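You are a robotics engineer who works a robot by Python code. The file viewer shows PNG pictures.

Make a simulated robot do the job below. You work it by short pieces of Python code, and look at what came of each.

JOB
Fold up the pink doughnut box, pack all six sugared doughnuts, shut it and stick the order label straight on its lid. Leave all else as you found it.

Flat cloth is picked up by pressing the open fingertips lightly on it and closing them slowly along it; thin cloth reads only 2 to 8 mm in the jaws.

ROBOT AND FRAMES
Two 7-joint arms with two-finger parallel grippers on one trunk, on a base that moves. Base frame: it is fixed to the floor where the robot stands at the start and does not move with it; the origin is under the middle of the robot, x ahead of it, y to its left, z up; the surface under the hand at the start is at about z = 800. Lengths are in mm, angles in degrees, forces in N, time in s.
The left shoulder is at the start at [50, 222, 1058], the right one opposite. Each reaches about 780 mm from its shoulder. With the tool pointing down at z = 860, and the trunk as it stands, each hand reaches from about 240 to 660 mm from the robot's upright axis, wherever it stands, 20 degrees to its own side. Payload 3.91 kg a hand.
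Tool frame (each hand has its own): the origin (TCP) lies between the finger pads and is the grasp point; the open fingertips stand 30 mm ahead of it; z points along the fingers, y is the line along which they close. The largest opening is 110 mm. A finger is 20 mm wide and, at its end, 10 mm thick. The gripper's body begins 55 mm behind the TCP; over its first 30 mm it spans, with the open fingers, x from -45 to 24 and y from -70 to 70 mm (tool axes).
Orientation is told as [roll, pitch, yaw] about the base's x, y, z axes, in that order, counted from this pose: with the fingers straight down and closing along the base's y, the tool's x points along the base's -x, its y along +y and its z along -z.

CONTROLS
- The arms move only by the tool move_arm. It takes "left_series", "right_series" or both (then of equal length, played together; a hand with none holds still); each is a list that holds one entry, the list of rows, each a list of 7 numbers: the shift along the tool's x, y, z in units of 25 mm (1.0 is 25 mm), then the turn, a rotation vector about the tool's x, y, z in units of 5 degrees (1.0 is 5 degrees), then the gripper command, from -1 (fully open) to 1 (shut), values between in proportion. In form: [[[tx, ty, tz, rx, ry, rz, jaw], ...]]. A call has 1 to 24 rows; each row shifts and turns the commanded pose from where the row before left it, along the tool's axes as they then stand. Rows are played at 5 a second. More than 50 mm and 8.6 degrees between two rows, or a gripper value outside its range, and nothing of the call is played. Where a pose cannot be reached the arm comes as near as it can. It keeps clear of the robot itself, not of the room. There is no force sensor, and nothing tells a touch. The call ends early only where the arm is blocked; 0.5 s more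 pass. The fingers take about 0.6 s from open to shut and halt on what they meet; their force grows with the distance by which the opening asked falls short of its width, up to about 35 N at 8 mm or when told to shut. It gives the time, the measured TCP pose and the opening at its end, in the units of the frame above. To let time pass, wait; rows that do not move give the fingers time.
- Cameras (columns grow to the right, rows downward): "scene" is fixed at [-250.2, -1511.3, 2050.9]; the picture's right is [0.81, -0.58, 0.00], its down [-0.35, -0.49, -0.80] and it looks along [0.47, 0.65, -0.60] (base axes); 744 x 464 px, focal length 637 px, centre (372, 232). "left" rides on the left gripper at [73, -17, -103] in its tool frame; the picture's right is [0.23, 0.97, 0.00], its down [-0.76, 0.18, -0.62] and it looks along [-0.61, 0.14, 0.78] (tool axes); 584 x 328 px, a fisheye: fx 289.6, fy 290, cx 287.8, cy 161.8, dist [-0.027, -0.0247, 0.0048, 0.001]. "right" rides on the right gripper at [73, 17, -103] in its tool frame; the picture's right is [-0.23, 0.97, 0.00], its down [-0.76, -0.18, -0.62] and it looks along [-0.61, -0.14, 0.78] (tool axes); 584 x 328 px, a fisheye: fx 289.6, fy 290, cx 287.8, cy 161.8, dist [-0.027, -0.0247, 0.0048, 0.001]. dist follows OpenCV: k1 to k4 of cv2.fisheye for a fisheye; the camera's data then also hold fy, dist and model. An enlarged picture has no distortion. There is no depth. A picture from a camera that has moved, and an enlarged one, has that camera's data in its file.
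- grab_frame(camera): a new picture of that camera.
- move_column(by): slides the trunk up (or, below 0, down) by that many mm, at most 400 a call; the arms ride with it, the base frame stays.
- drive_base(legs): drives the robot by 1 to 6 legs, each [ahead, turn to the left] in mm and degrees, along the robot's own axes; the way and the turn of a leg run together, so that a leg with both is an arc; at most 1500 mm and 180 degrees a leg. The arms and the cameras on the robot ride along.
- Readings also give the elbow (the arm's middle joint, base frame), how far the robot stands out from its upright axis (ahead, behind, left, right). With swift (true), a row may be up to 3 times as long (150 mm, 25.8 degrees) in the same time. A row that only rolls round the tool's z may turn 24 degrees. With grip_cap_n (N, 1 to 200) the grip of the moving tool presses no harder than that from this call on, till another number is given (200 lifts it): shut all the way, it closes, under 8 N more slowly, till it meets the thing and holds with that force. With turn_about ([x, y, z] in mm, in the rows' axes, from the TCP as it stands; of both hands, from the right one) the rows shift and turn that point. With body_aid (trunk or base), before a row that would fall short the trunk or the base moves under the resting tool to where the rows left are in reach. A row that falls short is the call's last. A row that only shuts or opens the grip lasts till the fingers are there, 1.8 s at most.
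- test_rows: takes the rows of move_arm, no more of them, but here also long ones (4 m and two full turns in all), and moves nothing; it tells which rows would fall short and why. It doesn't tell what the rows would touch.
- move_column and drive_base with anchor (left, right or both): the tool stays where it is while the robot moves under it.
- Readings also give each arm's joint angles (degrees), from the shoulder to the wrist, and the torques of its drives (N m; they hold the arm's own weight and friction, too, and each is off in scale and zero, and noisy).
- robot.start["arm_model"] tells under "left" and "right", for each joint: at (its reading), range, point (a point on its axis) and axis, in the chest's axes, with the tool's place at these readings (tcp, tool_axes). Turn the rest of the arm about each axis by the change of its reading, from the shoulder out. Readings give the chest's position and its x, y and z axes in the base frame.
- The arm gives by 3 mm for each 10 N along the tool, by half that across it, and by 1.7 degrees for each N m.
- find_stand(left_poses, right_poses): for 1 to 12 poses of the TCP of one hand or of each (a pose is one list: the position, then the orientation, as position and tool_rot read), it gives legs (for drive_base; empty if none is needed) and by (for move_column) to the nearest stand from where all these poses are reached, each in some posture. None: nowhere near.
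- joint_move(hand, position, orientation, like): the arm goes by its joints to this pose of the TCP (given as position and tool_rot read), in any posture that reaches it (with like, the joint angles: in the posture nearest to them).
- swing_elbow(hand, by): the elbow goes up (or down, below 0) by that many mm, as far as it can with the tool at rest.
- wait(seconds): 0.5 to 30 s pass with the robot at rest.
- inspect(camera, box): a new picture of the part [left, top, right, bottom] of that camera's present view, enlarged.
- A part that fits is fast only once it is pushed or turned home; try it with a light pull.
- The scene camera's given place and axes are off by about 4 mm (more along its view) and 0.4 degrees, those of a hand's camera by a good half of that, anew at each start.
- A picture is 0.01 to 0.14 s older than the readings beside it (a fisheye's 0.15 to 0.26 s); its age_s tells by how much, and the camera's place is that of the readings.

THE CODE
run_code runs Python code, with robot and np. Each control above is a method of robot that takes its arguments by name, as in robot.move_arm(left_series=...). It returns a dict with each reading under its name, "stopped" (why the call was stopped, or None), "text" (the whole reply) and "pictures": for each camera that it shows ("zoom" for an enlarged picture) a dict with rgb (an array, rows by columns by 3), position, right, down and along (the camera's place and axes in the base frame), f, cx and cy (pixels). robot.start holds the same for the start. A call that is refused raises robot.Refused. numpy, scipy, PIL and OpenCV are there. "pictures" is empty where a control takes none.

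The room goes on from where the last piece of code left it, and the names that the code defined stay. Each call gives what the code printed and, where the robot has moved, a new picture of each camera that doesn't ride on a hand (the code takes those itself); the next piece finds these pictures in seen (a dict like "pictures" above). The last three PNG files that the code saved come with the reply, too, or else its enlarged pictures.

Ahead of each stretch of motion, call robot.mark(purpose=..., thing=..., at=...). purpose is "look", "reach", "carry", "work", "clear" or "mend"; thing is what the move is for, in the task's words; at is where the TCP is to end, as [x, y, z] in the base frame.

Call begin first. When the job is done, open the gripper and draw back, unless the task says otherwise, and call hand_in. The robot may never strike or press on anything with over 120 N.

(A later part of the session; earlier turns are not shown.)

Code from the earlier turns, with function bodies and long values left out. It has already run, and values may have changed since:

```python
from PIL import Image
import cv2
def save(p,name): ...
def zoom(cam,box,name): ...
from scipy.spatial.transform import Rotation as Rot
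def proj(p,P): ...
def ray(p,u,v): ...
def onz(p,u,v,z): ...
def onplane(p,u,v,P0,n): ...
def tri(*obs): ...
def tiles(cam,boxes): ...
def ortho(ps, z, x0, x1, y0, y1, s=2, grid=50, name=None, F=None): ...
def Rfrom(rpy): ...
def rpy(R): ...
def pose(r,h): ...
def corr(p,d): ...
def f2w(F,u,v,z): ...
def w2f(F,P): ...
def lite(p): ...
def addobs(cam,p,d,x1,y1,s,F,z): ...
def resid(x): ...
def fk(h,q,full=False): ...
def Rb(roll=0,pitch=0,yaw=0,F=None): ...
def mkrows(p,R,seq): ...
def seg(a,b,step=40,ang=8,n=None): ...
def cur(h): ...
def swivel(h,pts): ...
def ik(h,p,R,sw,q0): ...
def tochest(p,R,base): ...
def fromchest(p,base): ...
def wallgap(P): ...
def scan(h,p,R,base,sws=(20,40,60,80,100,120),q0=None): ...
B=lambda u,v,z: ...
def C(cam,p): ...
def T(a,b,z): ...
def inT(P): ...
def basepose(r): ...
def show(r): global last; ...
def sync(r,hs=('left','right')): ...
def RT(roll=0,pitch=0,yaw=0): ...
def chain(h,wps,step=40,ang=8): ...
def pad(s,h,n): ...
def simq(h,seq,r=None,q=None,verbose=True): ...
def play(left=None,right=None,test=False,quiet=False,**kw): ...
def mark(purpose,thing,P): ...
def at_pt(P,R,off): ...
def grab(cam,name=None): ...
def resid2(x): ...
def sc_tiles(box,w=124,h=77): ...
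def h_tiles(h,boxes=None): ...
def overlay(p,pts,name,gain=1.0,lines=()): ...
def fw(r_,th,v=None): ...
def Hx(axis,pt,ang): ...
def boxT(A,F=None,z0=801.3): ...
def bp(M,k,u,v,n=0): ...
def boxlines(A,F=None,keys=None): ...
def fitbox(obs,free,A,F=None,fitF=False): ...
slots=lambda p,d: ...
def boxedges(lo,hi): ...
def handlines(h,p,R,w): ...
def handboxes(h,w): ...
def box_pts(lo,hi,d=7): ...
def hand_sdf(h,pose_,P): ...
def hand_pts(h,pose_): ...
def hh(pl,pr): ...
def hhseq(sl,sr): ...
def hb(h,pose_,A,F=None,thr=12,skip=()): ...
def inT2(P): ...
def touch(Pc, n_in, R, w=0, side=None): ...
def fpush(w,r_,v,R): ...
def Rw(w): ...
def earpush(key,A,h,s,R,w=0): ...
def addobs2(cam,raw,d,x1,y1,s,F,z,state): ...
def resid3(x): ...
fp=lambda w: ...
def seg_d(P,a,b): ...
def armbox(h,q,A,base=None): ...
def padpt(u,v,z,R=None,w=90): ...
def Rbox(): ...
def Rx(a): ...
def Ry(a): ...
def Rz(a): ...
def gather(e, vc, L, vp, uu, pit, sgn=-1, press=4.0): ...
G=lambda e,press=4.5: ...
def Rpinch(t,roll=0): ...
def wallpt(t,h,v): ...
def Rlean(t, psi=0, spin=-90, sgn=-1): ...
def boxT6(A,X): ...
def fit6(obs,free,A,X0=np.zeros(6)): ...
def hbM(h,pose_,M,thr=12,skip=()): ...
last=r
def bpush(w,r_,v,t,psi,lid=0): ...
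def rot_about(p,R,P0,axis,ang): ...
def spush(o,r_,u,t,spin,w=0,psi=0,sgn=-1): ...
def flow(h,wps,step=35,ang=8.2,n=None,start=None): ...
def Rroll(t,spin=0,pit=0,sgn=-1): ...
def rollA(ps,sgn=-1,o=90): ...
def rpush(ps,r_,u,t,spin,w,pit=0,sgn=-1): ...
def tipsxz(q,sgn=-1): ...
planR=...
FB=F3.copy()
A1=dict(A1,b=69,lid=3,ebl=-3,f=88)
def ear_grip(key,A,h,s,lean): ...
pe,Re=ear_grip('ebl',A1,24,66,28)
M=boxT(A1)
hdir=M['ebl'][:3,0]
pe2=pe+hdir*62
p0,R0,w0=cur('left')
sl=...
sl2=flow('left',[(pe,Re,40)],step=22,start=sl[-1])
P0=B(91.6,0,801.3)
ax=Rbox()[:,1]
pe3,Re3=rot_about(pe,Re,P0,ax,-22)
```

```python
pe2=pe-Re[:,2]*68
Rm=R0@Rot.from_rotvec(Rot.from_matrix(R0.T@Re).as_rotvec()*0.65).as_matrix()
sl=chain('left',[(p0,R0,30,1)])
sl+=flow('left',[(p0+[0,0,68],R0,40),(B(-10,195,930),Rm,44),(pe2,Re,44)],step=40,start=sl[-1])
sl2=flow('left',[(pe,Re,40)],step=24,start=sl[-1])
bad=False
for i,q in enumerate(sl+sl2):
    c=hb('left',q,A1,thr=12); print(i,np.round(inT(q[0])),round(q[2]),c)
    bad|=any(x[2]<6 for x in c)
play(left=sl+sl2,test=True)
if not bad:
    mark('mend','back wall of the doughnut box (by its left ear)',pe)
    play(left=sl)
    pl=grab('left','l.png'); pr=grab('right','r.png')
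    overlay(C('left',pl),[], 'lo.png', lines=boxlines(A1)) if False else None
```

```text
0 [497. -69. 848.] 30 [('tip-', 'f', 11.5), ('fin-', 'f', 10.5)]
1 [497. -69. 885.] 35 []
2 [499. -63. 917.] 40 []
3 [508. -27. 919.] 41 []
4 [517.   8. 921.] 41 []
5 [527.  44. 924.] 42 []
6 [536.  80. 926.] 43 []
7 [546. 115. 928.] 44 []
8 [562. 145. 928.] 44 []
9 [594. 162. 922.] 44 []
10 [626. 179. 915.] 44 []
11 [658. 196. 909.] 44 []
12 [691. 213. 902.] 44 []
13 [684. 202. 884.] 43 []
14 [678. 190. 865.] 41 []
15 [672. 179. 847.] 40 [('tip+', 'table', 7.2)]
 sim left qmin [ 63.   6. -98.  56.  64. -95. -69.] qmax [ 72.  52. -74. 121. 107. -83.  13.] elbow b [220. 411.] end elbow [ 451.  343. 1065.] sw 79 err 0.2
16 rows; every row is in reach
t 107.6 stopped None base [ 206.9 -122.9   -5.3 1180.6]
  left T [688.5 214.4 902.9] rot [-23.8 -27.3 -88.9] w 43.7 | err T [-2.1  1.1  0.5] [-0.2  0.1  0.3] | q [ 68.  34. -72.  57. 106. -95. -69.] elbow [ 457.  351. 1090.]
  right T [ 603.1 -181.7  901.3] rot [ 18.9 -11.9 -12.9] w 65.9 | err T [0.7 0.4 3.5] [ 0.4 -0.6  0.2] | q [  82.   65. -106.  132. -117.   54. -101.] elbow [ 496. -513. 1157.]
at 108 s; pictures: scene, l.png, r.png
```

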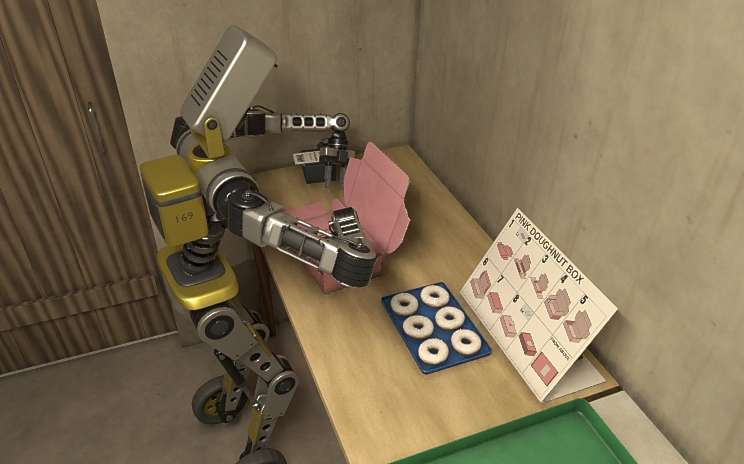

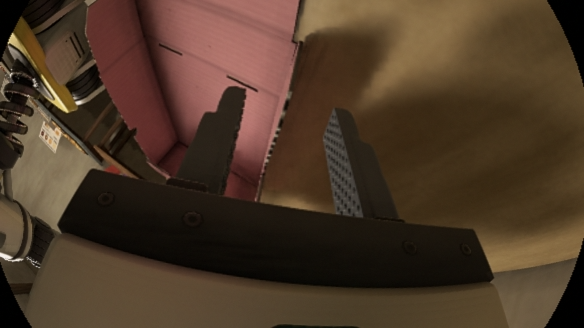

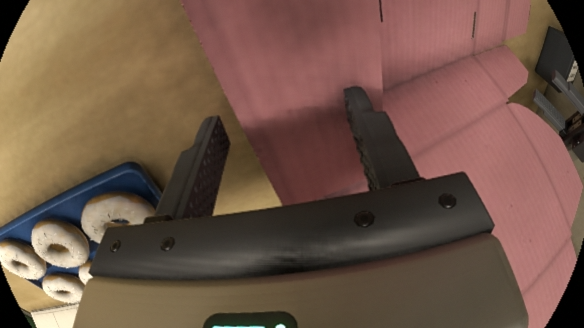

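```python
zl=zoom('left',[110,0,370,230],'zl.png')
A2=dict(A1,f=75)
overlay(C('left',zl),[], 'zlo.png',gain=1.6, lines=boxlines(A2))
zs=zoom('scene',[270,130,430,300],'zs.png')
overlay(C('scene',zs),[], 'zso.png',gain=1.2, lines=boxlines(A2))
Image.fromarray(cv2.convertScaleAbs(zl['rgb'],alpha=1.8)).save('zl.png')
```

```text
at 108 s; pictures: zs.png, zso.png, zl.png
```

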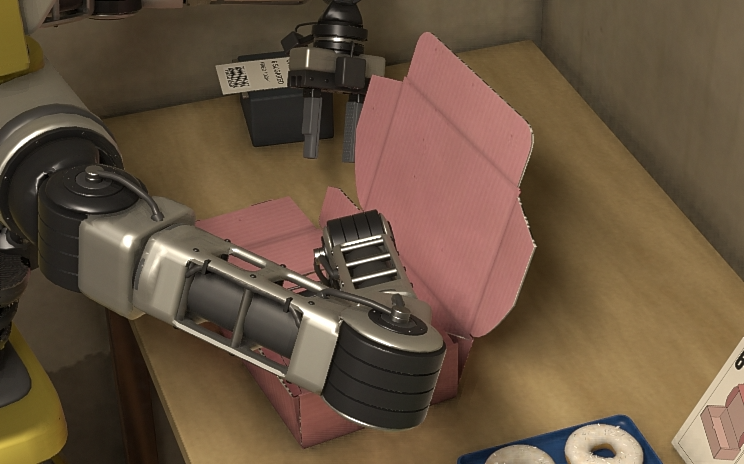

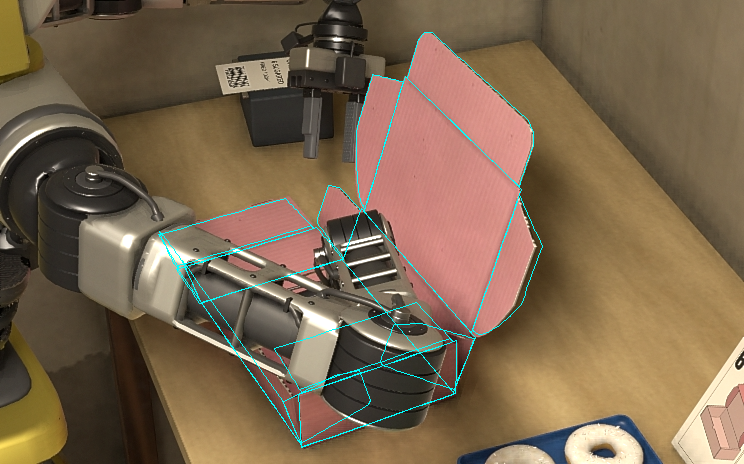

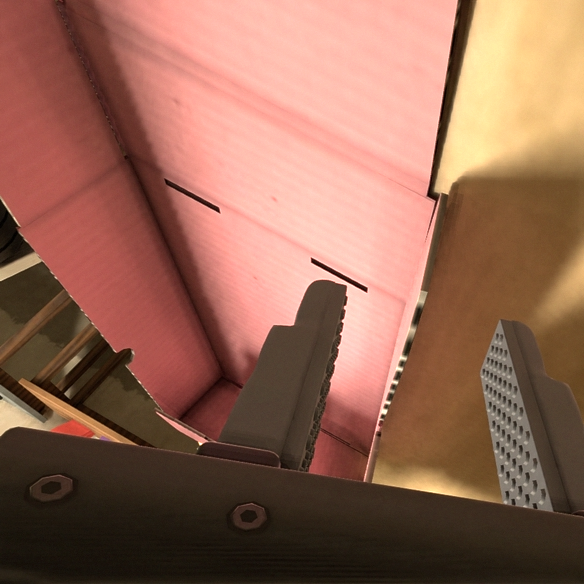

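View zlo.png

```text
The path zlo.png is not an absolute path, it should start with `/`. Maybe you meant /zlo.png?
```

```python
import os; print(os.getcwd())
overlay(C('left',zl),[], 'zlo.png',gain=1.6, lines=boxlines(A2))
```

```text
/workdir/runs/start0
at 108 s; pictures: zlo.png
```

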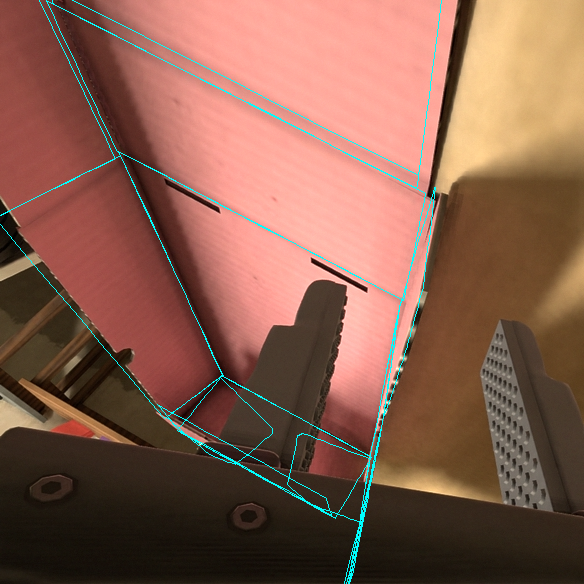

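```python
A2=dict(A1,f=75)
for b_ in (69,80,91,94): print(b_,hb('right',cur('right'),dict(A2,b=b_),thr=25))
```

```text
69 [('tip-', 'efr', 16.3), ('fin-', 'efr', 24.4), ('tip-', 'orr', 10.6), ('fin-', 'orr', 21.2), ('tip-', 'sr', 15.0), ('fin-', 'sr', 21.3), ('tip+', 'ir', 0.7), ('tip-', 'ir', 21.2)]
80 [('tip-', 'efr', 16.3), ('fin-', 'efr', 24.4), ('tip+', 'ebr', 19.2), ('tip-', 'orr', 10.6), ('fin-', 'orr', 21.2), ('tip-', 'sr', 15.0), ('fin-', 'sr', 21.3), ('tip+', 'ir', 0.7), ('tip-', 'ir', 21.2)]
91 [('tip-', 'efr', 16.3), ('fin-', 'efr', 24.4), ('tip+', 'ebr', 23.3), ('tip-', 'orr', 10.6), ('fin-', 'orr', 21.2), ('tip-', 'sr', 15.0), ('fin-', 'sr', 21.3), ('tip+', 'ir', 0.7), ('tip-', 'ir', 21.2)]
94 [('tip-', 'efr', 16.3), ('fin-', 'efr', 24.4), ('tip+', 'ebr', 24.9), ('tip-', 'orr', 10.6), ('fin-', 'orr', 21.2), ('tip-', 'sr', 15.0), ('fin-', 'sr', 21.3), ('tip+', 'ir', 0.7), ('tip-', 'ir', 21.2)]
at 108 s; pictures: none, as the robot has not moved
```

```python
P0=B(91.6,0,801.3); ax=Rbox()[:,1]
arc=[rot_about(pe,Re,P0,ax,-a)+(0,) for a in (5.5,11,16.5,22)]
s=flow('left',[(pe,Re,26)],step=24)+[(pe,Re,0)]+arc
mark('mend','back wall of the doughnut box (by its left ear)',arc[-1][0])
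play(left=s)
pr=grab('right','r.png'); z1=zoom('right',[230,60,480,260],'z1.png'); zl=zoom('left',[110,0,400,230],'zl.png')
```

```text
t 110.2 stopped None base [ 207.3 -122.9   -5.3 1178.9]
  left T [652.3 175.6 850.9] rot [   1.3  -27.8 -100.6] w 2.1 | err T [-1.  -0.8 -1. ] [ 0.1 -0.2  0.4] | q [ 57.  48. -73.  91.  92. -66. -61.] elbow [ 391.  397. 1068.]
  right T [ 602.8 -183.2  899.2] rot [ 18.4 -11.6 -13. ] w 65.6 | err T [ 0.5 -1.1  1.4] [-0.  -0.2 -0. ] | q [  83.   65. -106.  132. -117.   55. -101.] elbow [ 500. -513. 1156.]
at 110 s; pictures: scene, r.png, z1.png, zl.png
```

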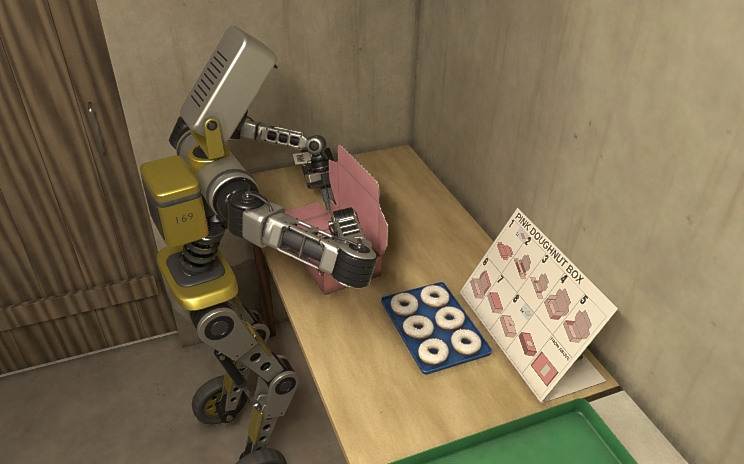

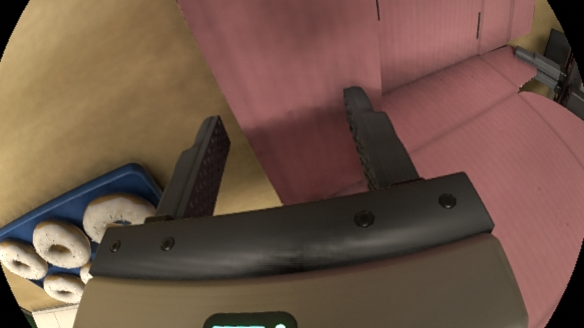

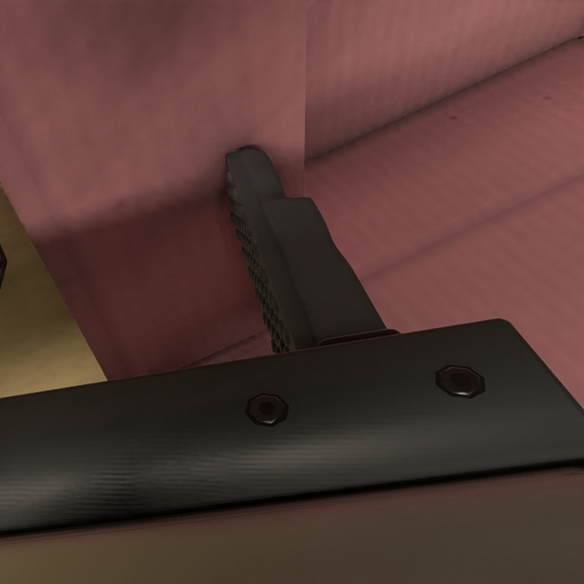

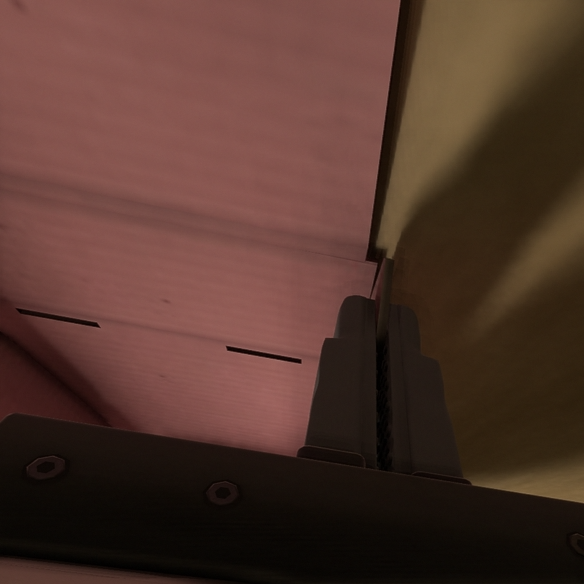

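```python
A2=dict(A1,f=78,b=90,ebr=90)
z1=zoom('right',[270,140,390,230],'z1.png')
im1=cv2.convertScaleAbs(z1['rgb'],alpha=1.8); im2=overlay(C('right',z1),[],None,gain=1.8,lines=boxlines(A2,keys=['base','b','ebr','ir','orr']))
Image.fromarray(np.hstack([im1,im2])).save('z1.png')
zs=zoom('scene',[290,140,410,300],'zs.png')
im1=cv2.convertScaleAbs(zs['rgb'],alpha=1.3); im2=overlay(C('scene',zs),[],None,gain=1.3,lines=boxlines(A2))
Image.fromarray(np.hstack([im1,im2])).save('zs.png')
z3=zoom('left',[0,120,260,328],'z3.png'); Image.fromarray(cv2.convertScaleAbs(z3['rgb'],alpha=1.8)).save('z3.png')
```

```text
at 110 s; pictures: z1.png, zs.png, z3.png
```

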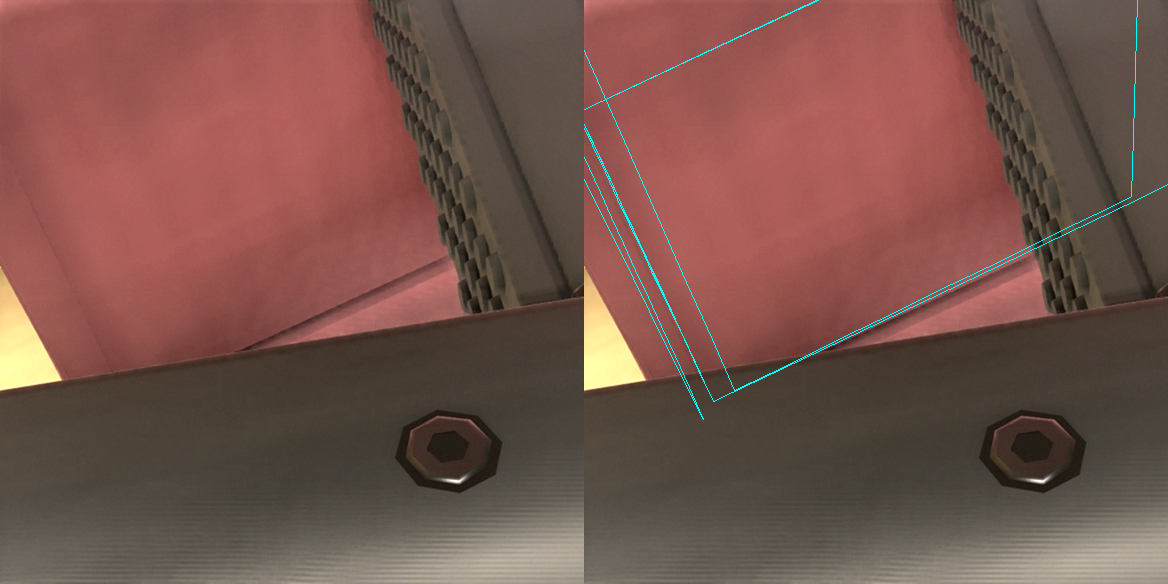

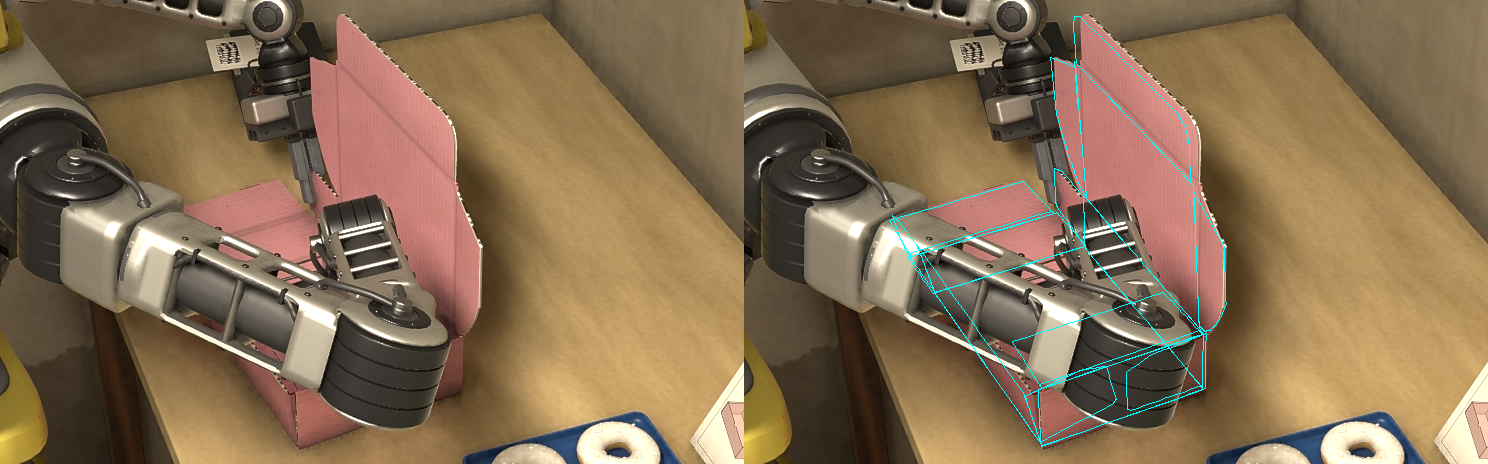

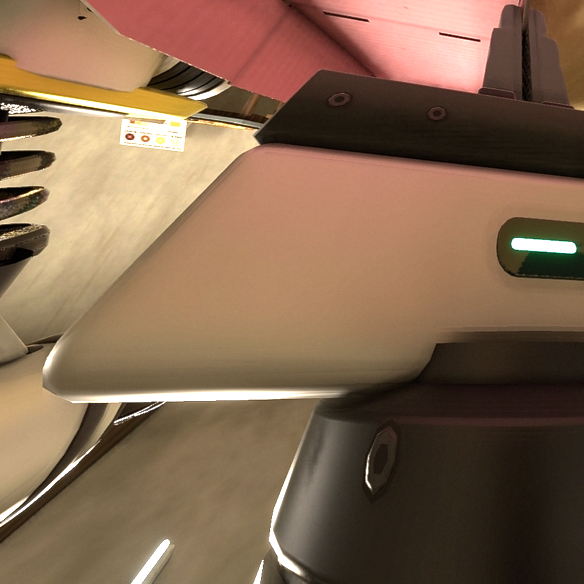

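```python
A1=dict(A1,f=78,b=90,ebr=90,lid=2,ebl=0)
planR2=[(97,54,-3,16,0,68,-10),(110,55,-5,12,0,64,-8),(124,56,-6,8,0,57,-6),(138,57,-6,5,0,48,-4),(151,58,-6,2,0,38,-2),(163,59,-6,0,0,28,0)]
SR=[rpush(*a) for a in planR2]
print(tipsxz(cur('right')))
for a,q in zip(planR2,SR):
    print(a,np.round(w2f(FB,q[0]),1),tipsxz(q),hb('right',q,dict(A1,**rollA(a[0])),thr=12,skip=('ir','orr','sr')),hh(cur('left'),q))
play(right=chain('right',SR),test=True)
```

```text
[array([49.4, 78.6]), array([-12.4,  58.5])]
(97, 54, -3, 16, 0, 68, -10) [  -0.5 -122.4  891.1] [array([59.1, 70.8]), array([-6.3, 52. ])] [('tip-', 'efr', 10.3), ('tip-', 'ebr', 7.7)] (280.8, 'L tip-', 'R tip+')
(110, 55, -5, 12, 0, 64, -8) [  -2.7 -120.   881.8] [array([58.2, 58.1]), array([-4.4, 44.8])] [('tip-', 'efr', 6.3), ('tip-', 'ebr', 5.9)] (280.2, 'L tip-', 'R tip+')
(124, 56, -6, 8, 0, 57, -6) [  -4.4 -119.4  871.9] [array([53.7, 45. ]), array([-2.8, 37.1])] [('tip-', 'efr', 4.1), ('fin-', 'efr', 8.3), ('tip-', 'ebr', 4.3)] (283.7, 'L tip-', 'R tip+')
(138, 57, -6, 5, 0, 48, -4) [  -5.4 -121.4  862.3] [array([45.8, 33.3]), array([-2. , 29.1])] [('tip-', 'efr', 3.4), ('fin-', 'efr', 6.0), ('tip-', 'ebr', 3.5), ('fin-', 'ebr', 6.8)] (288.9, 'L block', 'R housing')
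(151, 58, -6, 2, 0, 38, -2) [  -6.  -124.9  854.9] [array([35.9, 24.3]), array([-2.1, 23. ])] [('tip-', 'efr', 3.5), ('fin-', 'efr', 4.6), ('tip-', 'ebr', 3.6), ('fin-', 'ebr', 4.6)] (288.1, 'L tip-', 'R housing')
(163, 59, -6, 0, 0, 28, 0) [  -6.  -129.7  849.6] [array([25. , 18.3]), array([-3. , 18.3])] [('tip-', 'efr', 4.4), ('fin-', 'efr', 4.4), ('tip-', 'ebr', 4.4), ('fin-', 'ebr', 4.4)] (288.1, 'L tip-', 'R housing')
 sim right qmin [  82.   48. -111.  120. -114.   57. -102.] qmax [  83.   61. -107.  130. -109.   70. -100.] elbow b [-499. -448.] end elbow [ 559. -448. 1143.] sw 100 err 0.0
6 rows; every row is in reach
at 110 s; pictures: scene
```

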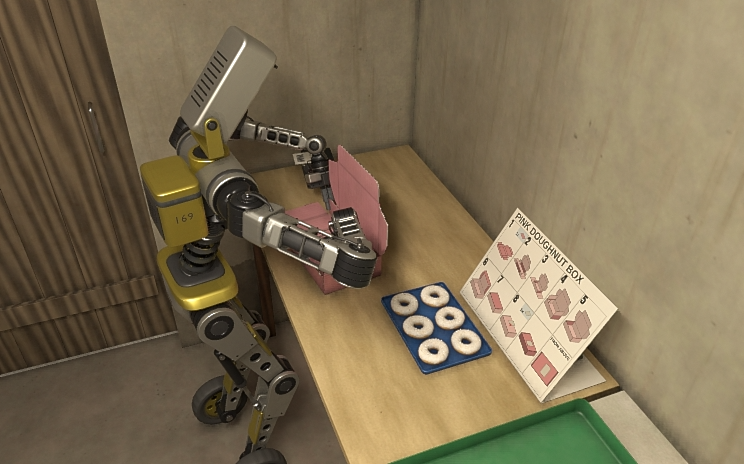

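```python
mark('work','right inner wall of the doughnut box',SR[2][0])
play(right=chain('right',[SR[0]+(2,),SR[1]+(1,),SR[2]+(1,)]))
pr=grab('right','r.png'); z1=zoom('right',[200,0,480,230],'z1.png')
im1=cv2.convertScaleAbs(z1['rgb'],alpha=1.5); im2=overlay(C('right',z1),[],None,gain=1.5,lines=boxlines(dict(A1,**rollA(124)),keys=['base','b','f','ebr','efr','ir','orr']))
Image.fromarray(np.hstack([im1,im2])).save('z1.png')
```

```text
t 111.4 stopped None base [ 207.1 -121.9   -5.3 1181.4]
  left T [653.2 176.5 851.1] rot [   1.2  -27.8 -100.6] w 2.1 | err T [-0.1  0.1 -0.8] [ 0.1 -0.1  0.3] | q [ 57.  48. -73.  90.  92. -66. -61.] elbow [ 391.  399. 1068.]
  right T [ 598.6 -172.3  875. ] rot [ 8.1 -5.8 -8.1] w 57.0 | err T [ 0.8 -1.4  3.1] [0.1 0.1 0.1] | q [  84.   54. -109.  126. -113.   64. -100.] elbow [ 540. -471. 1151.]
at 111 s; pictures: scene, r.png, z1.png
```

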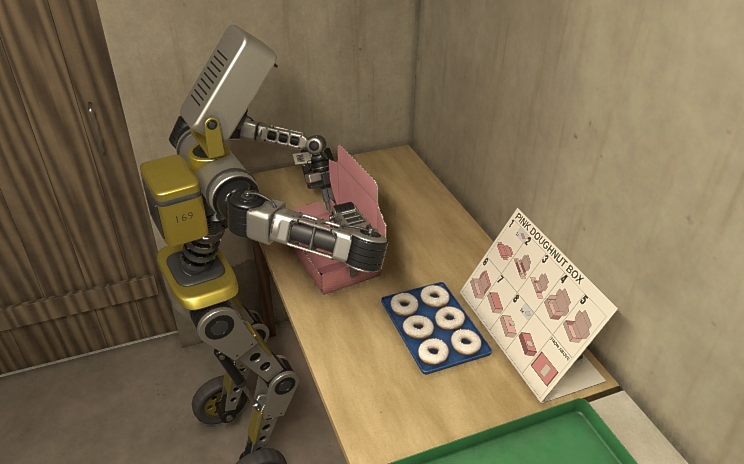

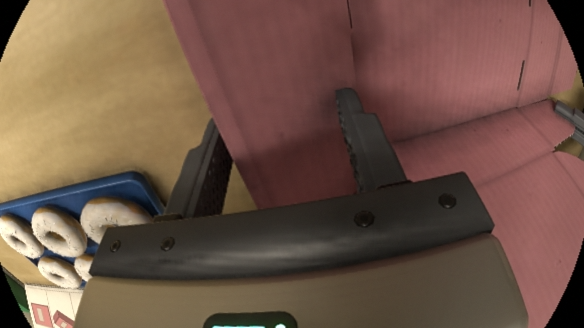

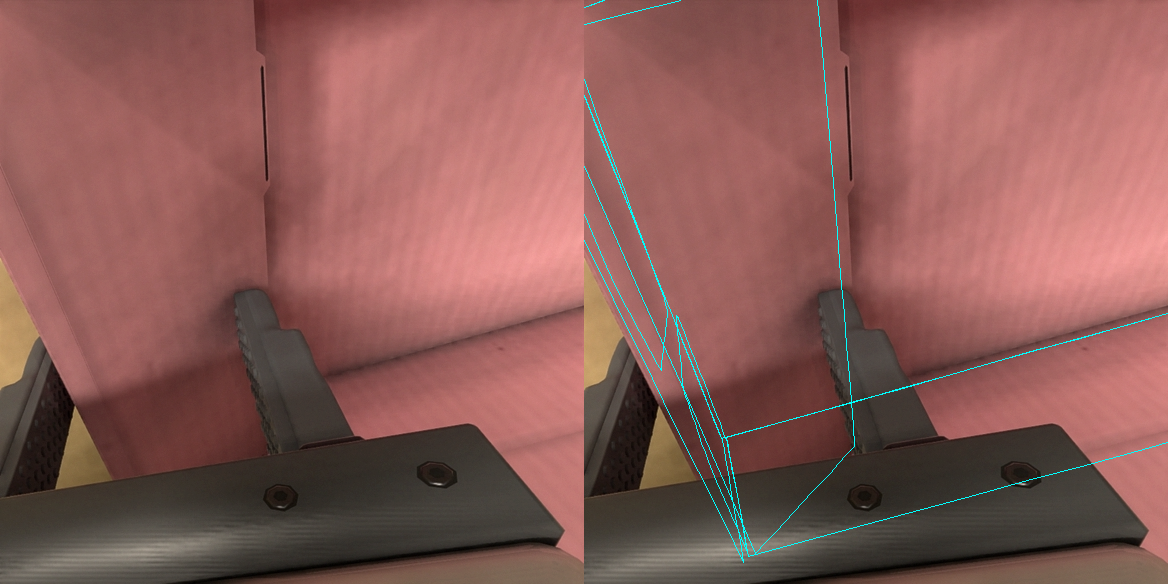

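```python
A2=dict(A1,**rollA(124))
zs=zoom('scene',[290,200,400,300],'zs.png')
im1=cv2.convertScaleAbs(zs['rgb'],alpha=1.4); im2=overlay(C('scene',zs),[],None,gain=1.4,lines=boxlines(A2))
Image.fromarray(np.hstack([im1,im2])).save('zs.png')
z2=zoom('right',[130,0,430,100],'z2.png')
im1=cv2.convertScaleAbs(z2['rgb'],alpha=1.5); im2=overlay(C('right',z2),[],None,gain=1.5,lines=boxlines(A2,keys=['base','b','f','ebr','efr','ir','orr']))
Image.fromarray(np.hstack([im1,im2])).save('z2.png')
```

```text
at 111 s; pictures: zs.png, z2.png
```

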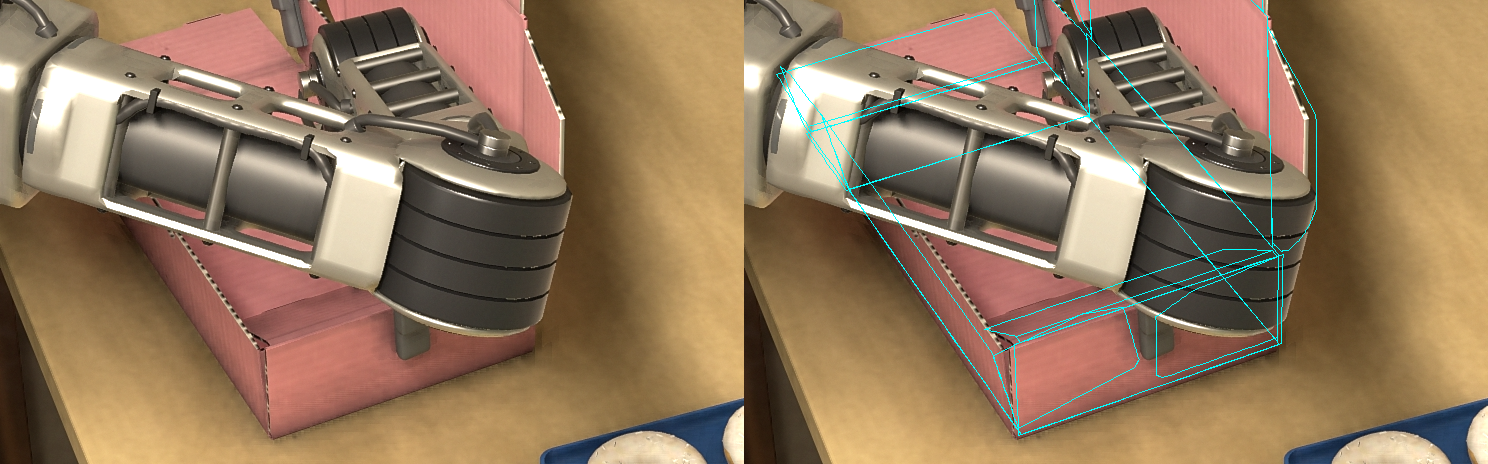

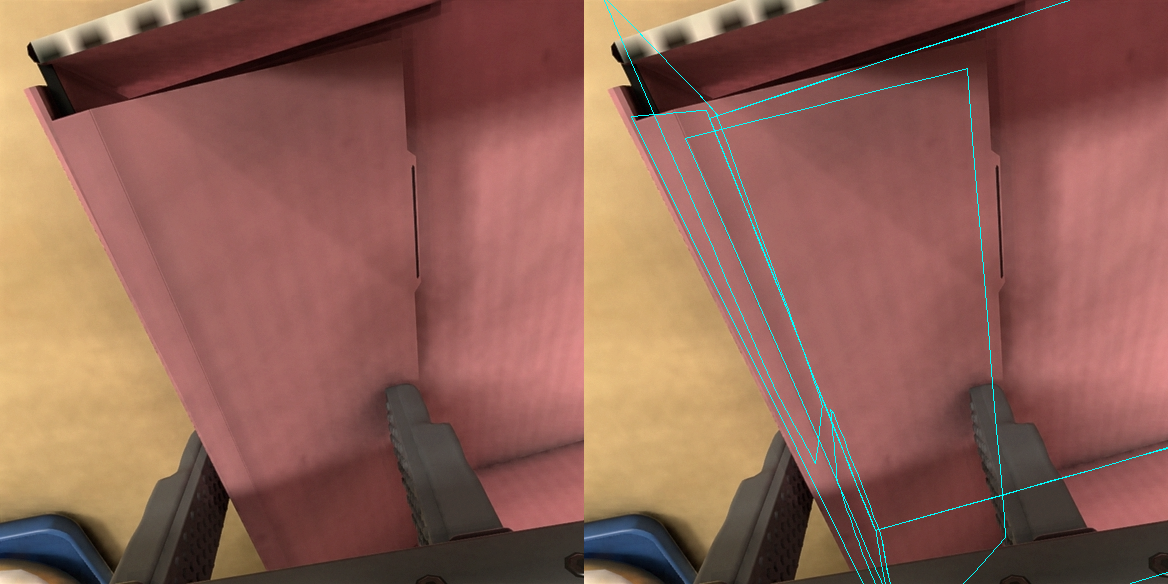

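```python
S_=C('scene',zs); R_=C('right',z2)
zl=zoom('left',[110,0,400,230],'zl.png'); L_=C('left',zl)
obs=[(S_,'orr',(-93,-140.7),(274,436)),(S_,'orr',(93,-140.7),(534,347)),(S_,'orr',(-93,-215),(266,347)),
     (R_,'orr',(-93,-215),(33,90)),(R_,'f',(-164,-138),(33,52)),
     (L_,'base',(30,134.5),(227,348)),(L_,'base',(67,134.5),(301,361)),(L_,'base',(-30,134.5),(99,325)),(L_,'base',(-67,134.5),(17,311))]
Af,Ff=fitbox(obs,['orr','f'],dict(A2,f=88),fitF=True)
im1=cv2.convertScaleAbs(zl['rgb'],alpha=1.5); im2=overlay(L_,[bp(boxT(Af,Ff),'base',u,134.5) for u in (-67,-30,30,67)],None,gain=1.5,lines=boxlines(Af,Ff))
Image.fromarray(np.hstack([im1,im2])).save('zl.png')
overlay(R_,[],'z2.png',gain=1.5,lines=boxlines(Af,Ff,keys=['base','b','f','ebr','efr','ir','orr']))
```

```text
{'orr': 90.3, 'f': 85.5} F(T) [585.9 -54. ] 6.62 res mm [-1.9  0.8  0.4  0.2 -0.1 -0.4  0.1  0.8  0.2 -0.1  0.4 -0.3  1.2 -0.8 -0.1  1.1 -1.4  1.6]
at 111 s; pictures: zl.png, z2.png
```

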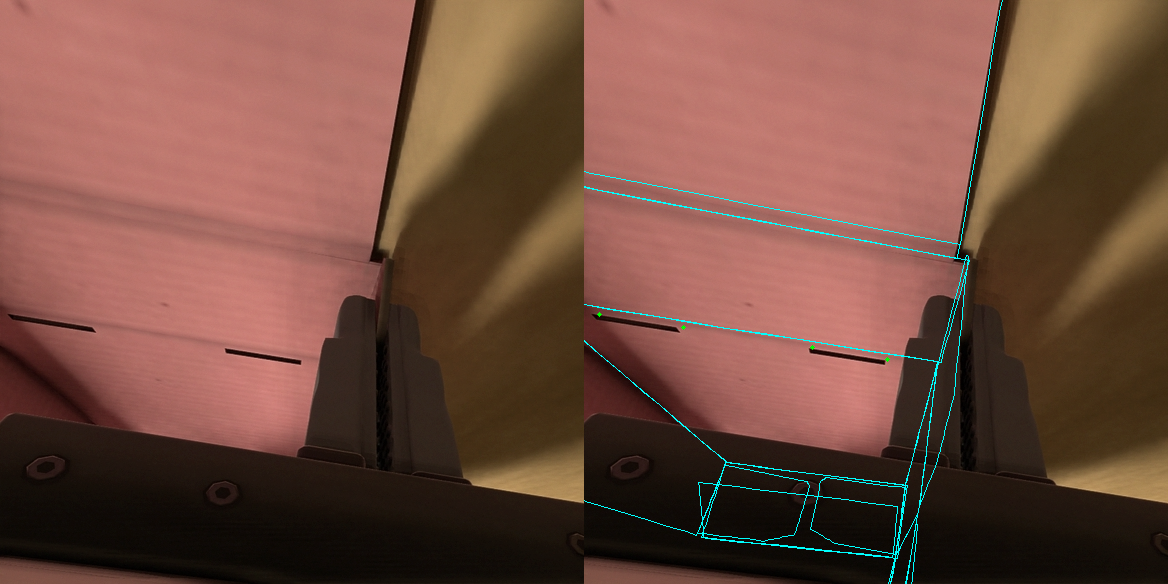

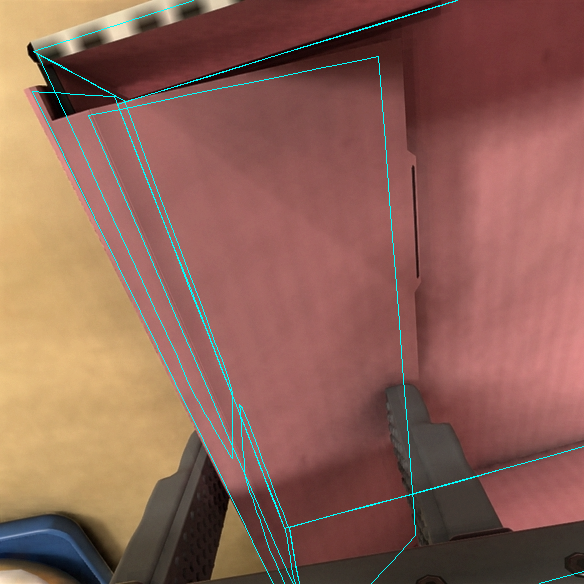

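```python
FB=np.array(Ff); A1=dict(A1,f=86)
planR3=[(138,57,-5,5,0,48,-4),(151,58,-5,2,0,38,-2),(163,59,-5,0,0,27,0)]
SR=[rpush(*a) for a in planR3]
mark('work','right inner wall of the doughnut box',SR[-1][0])
play(right=chain('right',[q+(1,) for q in SR]))
pr=grab('right','r.png'); z1=zoom('right',[150,0,450,230],'z1.png')
im1=cv2.convertScaleAbs(z1['rgb'],alpha=1.5); im2=overlay(C('right',z1),[],None,gain=1.5,lines=boxlines(dict(A1,**rollA(163)),keys=['base','b','f','ir','orr']))
Image.fromarray(np.hstack([im1,im2])).save('z1.png')
```

```text
t 112.4 stopped None base [ 207.1 -121.8   -5.3 1181.4]
  left T [652.8 176.1 851.2] rot [   1.1  -27.7 -100.6] w 2.1 | err T [-0.5 -0.3 -0.7] [ 0.2 -0.   0.3] | q [ 57.  48. -73.  90.  92. -66. -61.] elbow [ 391.  399. 1068.]
  right T [ 597.1 -182.   852.9] rot [ 0.   0.  -8.4] w 27.3 | err T [1.3 0.9 3.3] [ 0.  -0.  -0.3] | q [  83.   48. -111.  120. -108.   70. -101.] elbow [ 562. -448. 1147.]
at 112 s; pictures: scene, r.png, z1.png
```

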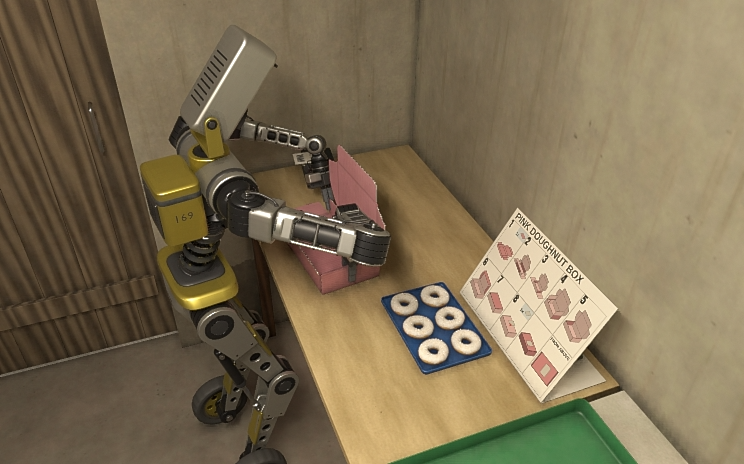

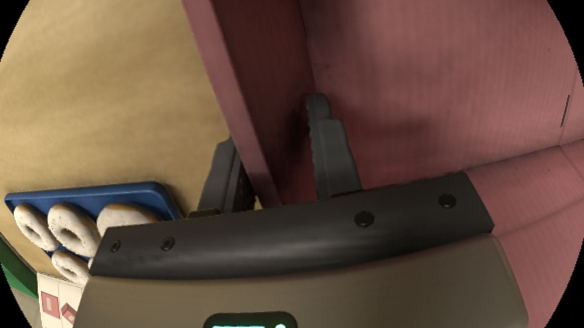

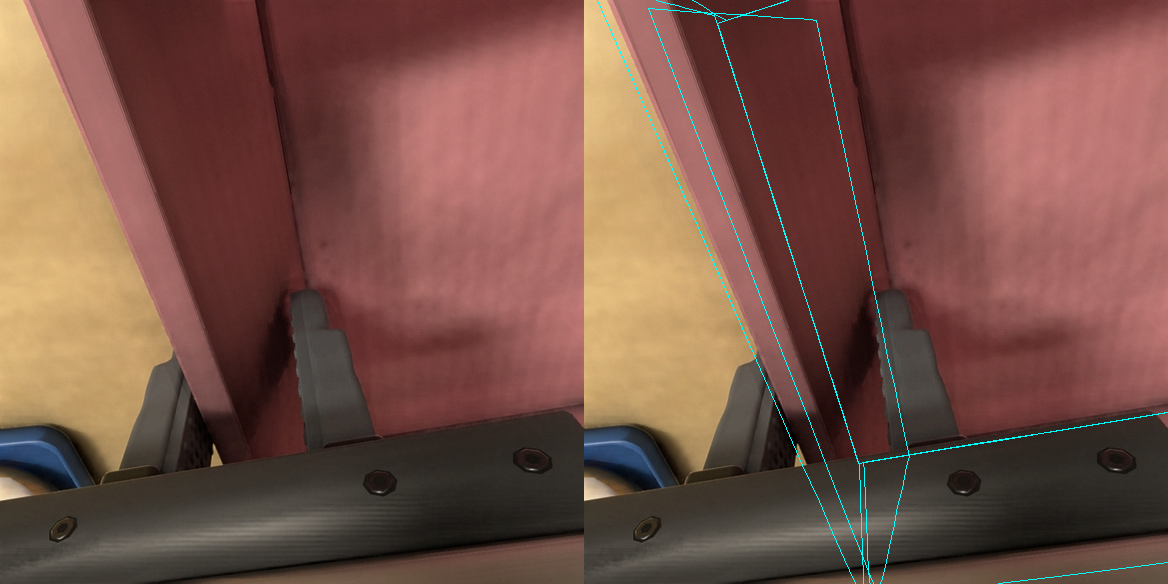

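```python
Rv=Rroll(0,0,0)
s=[(B(-5,-140.7-2.2+w/2,849),Rv,w) for w in (20,13)]+[(B(-5,-137.4,849),Rv,5),(B(-5,-137.4,849),Rv,0),(B(-5,-137.4,849),Rv,0)]
mark('work','right inner wall of the doughnut box (tabs into slots)',s[-1][0])
r=play(right=s)
print(r['text'])
pr=grab('right','r.png'); z1=zoom('right',[150,0,450,230],'z1.png')
im1=cv2.convertScaleAbs(z1['rgb'],alpha=1.7); im2=overlay(C('right',z1),[],None,gain=1.7,lines=boxlines(dict(A1,**rollA(180)),keys=['base','b','f','ir','orr']))
Image.fromarray(np.hstack([im1,im2])).save('z1.png')
```

```text
t 114.0 stopped None base [ 206.6 -121.9   -5.3 1181.5]
  left T [651.8 175.1 851. ] rot [   1.1  -27.7 -100.7] w 2.1 | err T [-1.5 -1.3 -0.9] [ 0.2 -0.   0.2] | q [ 57.  48. -73.  90.  92. -66. -61.] elbow [ 391.  399. 1068.]
  right T [ 599.  -191.4  852.5] rot [-0.1 -0.1 -8.4] w 8.8 | err T [ 2.2 -0.3  3.5] [-0.1 -0.1 -0.3] | q [  83.   50. -111.  121. -109.   70. -102.] elbow [ 554. -456. 1147.]
time_s: 114.0
left_position: [674.9, 4.0, 851.0]
left_tool_rot: [1.1, -27.7, -100.7]
left_width: 2.1
left_joint angles: [56.7, 47.7, -73.2, 90.3, 91.7, -65.8, -61.0]
left_joint torques: [11.48, 4.37, 6.36, 1.67, 0.1, 0.33, 0.11]
left_elbow: [478.9, 286.4, 1068.0]
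right_position: [530.8, -337.1, 852.5]
right_tool_rot: [-0.1, -0.1, -8.4]
right_width: 8.8
right_joint angles: [82.7, 50.1, -111.2, 120.7, -108.7, 69.8, -102.1]
right_joint torques: [6.07, 1.05, 2.53, 0.13, 0.11, 0.01, 0.01]
right_elbow: [419.7, -581.7, 1147.4]
right joints allow a turn about the tool's z of: [280.0, -70.0]
trunk travel left (down, up): [-421.0, 62.0]
robot x, y, heading: [205.6, -121.3, -5.5]
stands out: [514.0, 293.0, 499.0, 505.0]
chest position: [206.6, -121.9, 1181.5]
chest axes: [[0.9958, -0.0918, 0.0006], [0.0918, 0.9958, -0.0002], [-0.0005, 0.0002, 1.0]]
at 114 s; pictures: scene, r.png, z1.png
```

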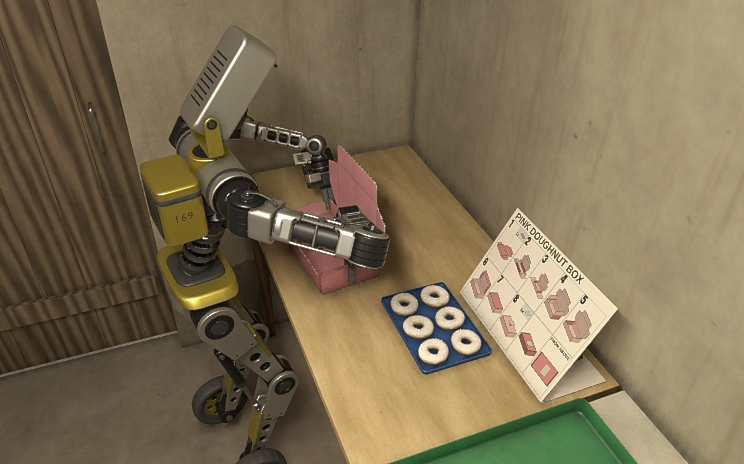

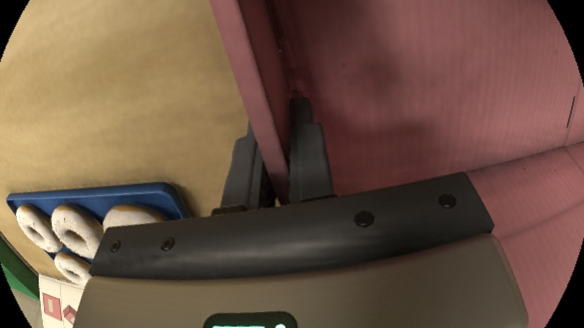

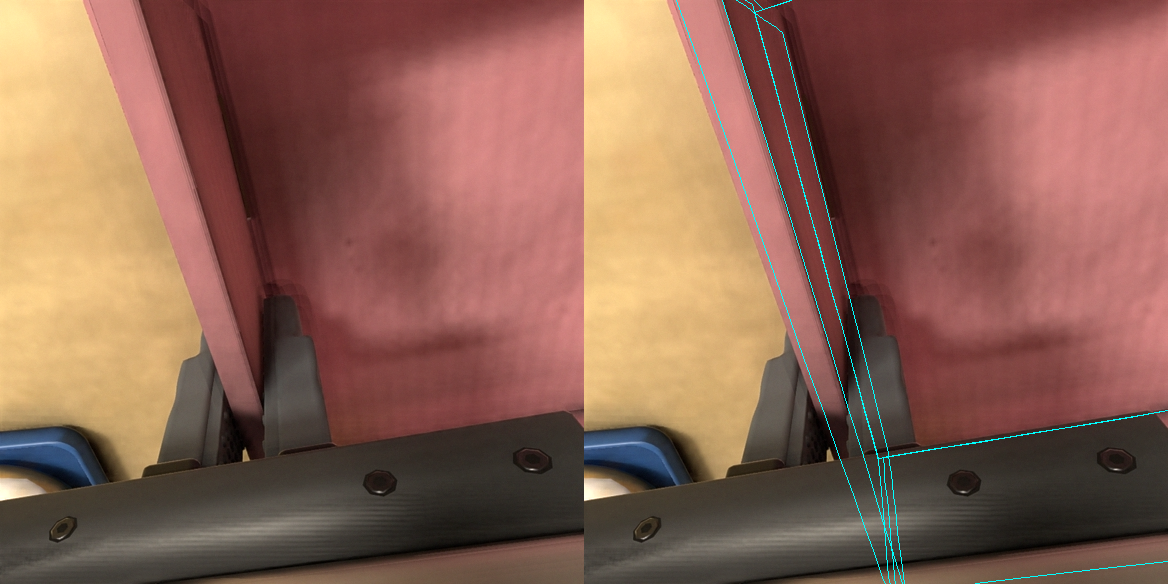

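```python
z1=zoom('right',[235,0,325,100],'z1.png')
M=boxT(dict(A1,**rollA(180)))
im1=cv2.convertScaleAbs(z1['rgb'],alpha=2.6); im2=overlay(C('right',z1),[bp(M,'base',u,-134.5,1.3) for u in (-67,-30)],None,gain=2.6)
Image.fromarray(np.hstack([im1,im2])).save('z1.png')
z2=zoom('right',[130,0,430,60],'z2.png'); Image.fromarray(cv2.convertScaleAbs(z2['rgb'],alpha=2.)).save('z2.png')
zs=zoom('scene',[290,200,400,300],'zs.png')
```

```text
at 114 s; pictures: z1.png, z2.png, zs.png
```

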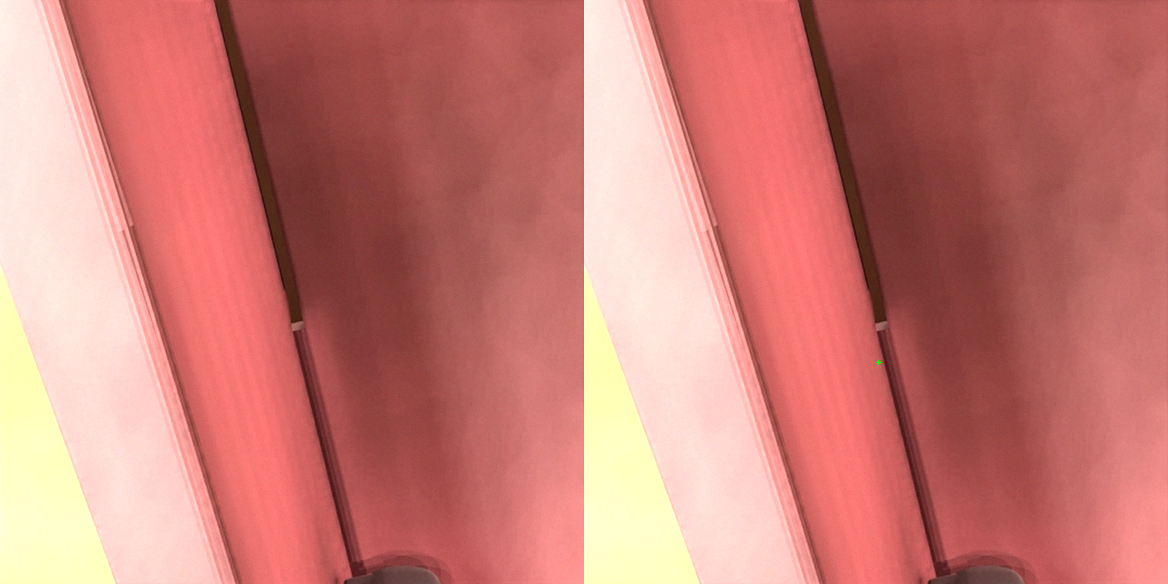

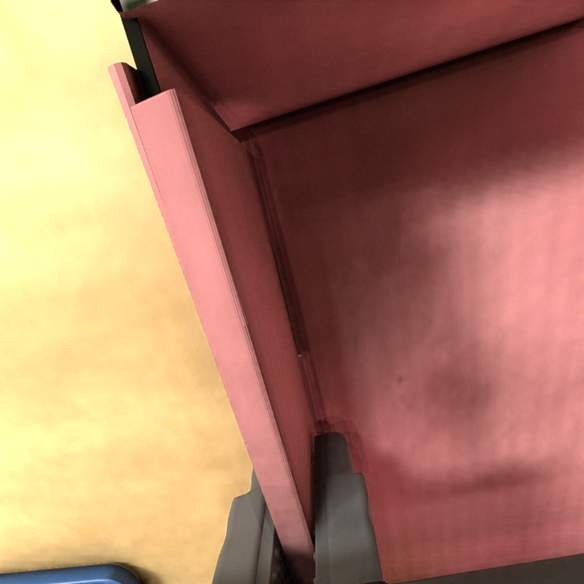

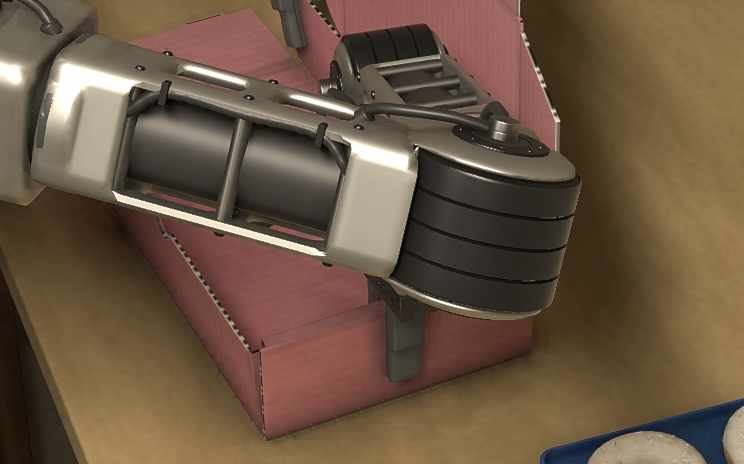

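```python
mark('work','right inner wall of the doughnut box (press home, check)',B(-5,-137.4,845))
r=play(right=[(B(-5,-137.4,844.5),Rv,0),(B(-5,-137.4,844.5),Rv,0)])
z1=zoom('right',[235,0,325,100],'z1.png'); a=cv2.convertScaleAbs(z1['rgb'],alpha=2.6)
r=play(right=[(B(-5,-137.4,851),Rv,0),(B(-5,-136,851),Rv,19),(B(-5,-136,851),Rv,19)])
z1=zoom('right',[235,0,325,100],'z1.png'); b=cv2.convertScaleAbs(z1['rgb'],alpha=2.6)
Image.fromarray(np.hstack([a,b])).save('z1.png')
pr=grab('right','r.png')
```

```text
t 114.5 stopped None base [ 206.8 -121.5   -5.3 1181.9]
  left T [651.5 175.2 851.2] rot [   1.1  -27.7 -100.6] w 2.1 | err T [-1.8 -1.1 -0.7] [ 0.2 -0.   0.3] | q [ 57.  48. -73.  90.  92. -66. -61.] elbow [ 391.  399. 1068.]
  right T [ 598.9 -191.3  852.5] rot [-0.1 -0.1 -8.2] w 8.8 | err T [ 2.2 -0.2  8. ] [-0.1 -0.1 -0.1] | q [  83.   50. -111.  121. -109.   70. -102.] elbow [ 553. -456. 1147.]
t 115.3 stopped None base [ 206.5 -121.1   -5.3 1181.5]
  left T [650.3 177.2 851.7] rot [   1.1  -27.7 -100.6] w 2.1 | err T [-3.   0.8 -0.2] [ 0.2 -0.   0.3] | q [ 57.  48. -73.  90.  92. -66. -61.] elbow [ 392.  397. 1071.]
  right T [ 597.3 -189.1  850.6] rot [-0.2  0.  -8.2] w 18.8 | err T [ 0.7  0.6 -0.4] [-0.2  0.  -0.1] | q [  82.   50. -111.  121. -109.   70. -102.] elbow [ 555. -453. 1147.]
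at 115 s; pictures: scene, z1.png, r.png
```

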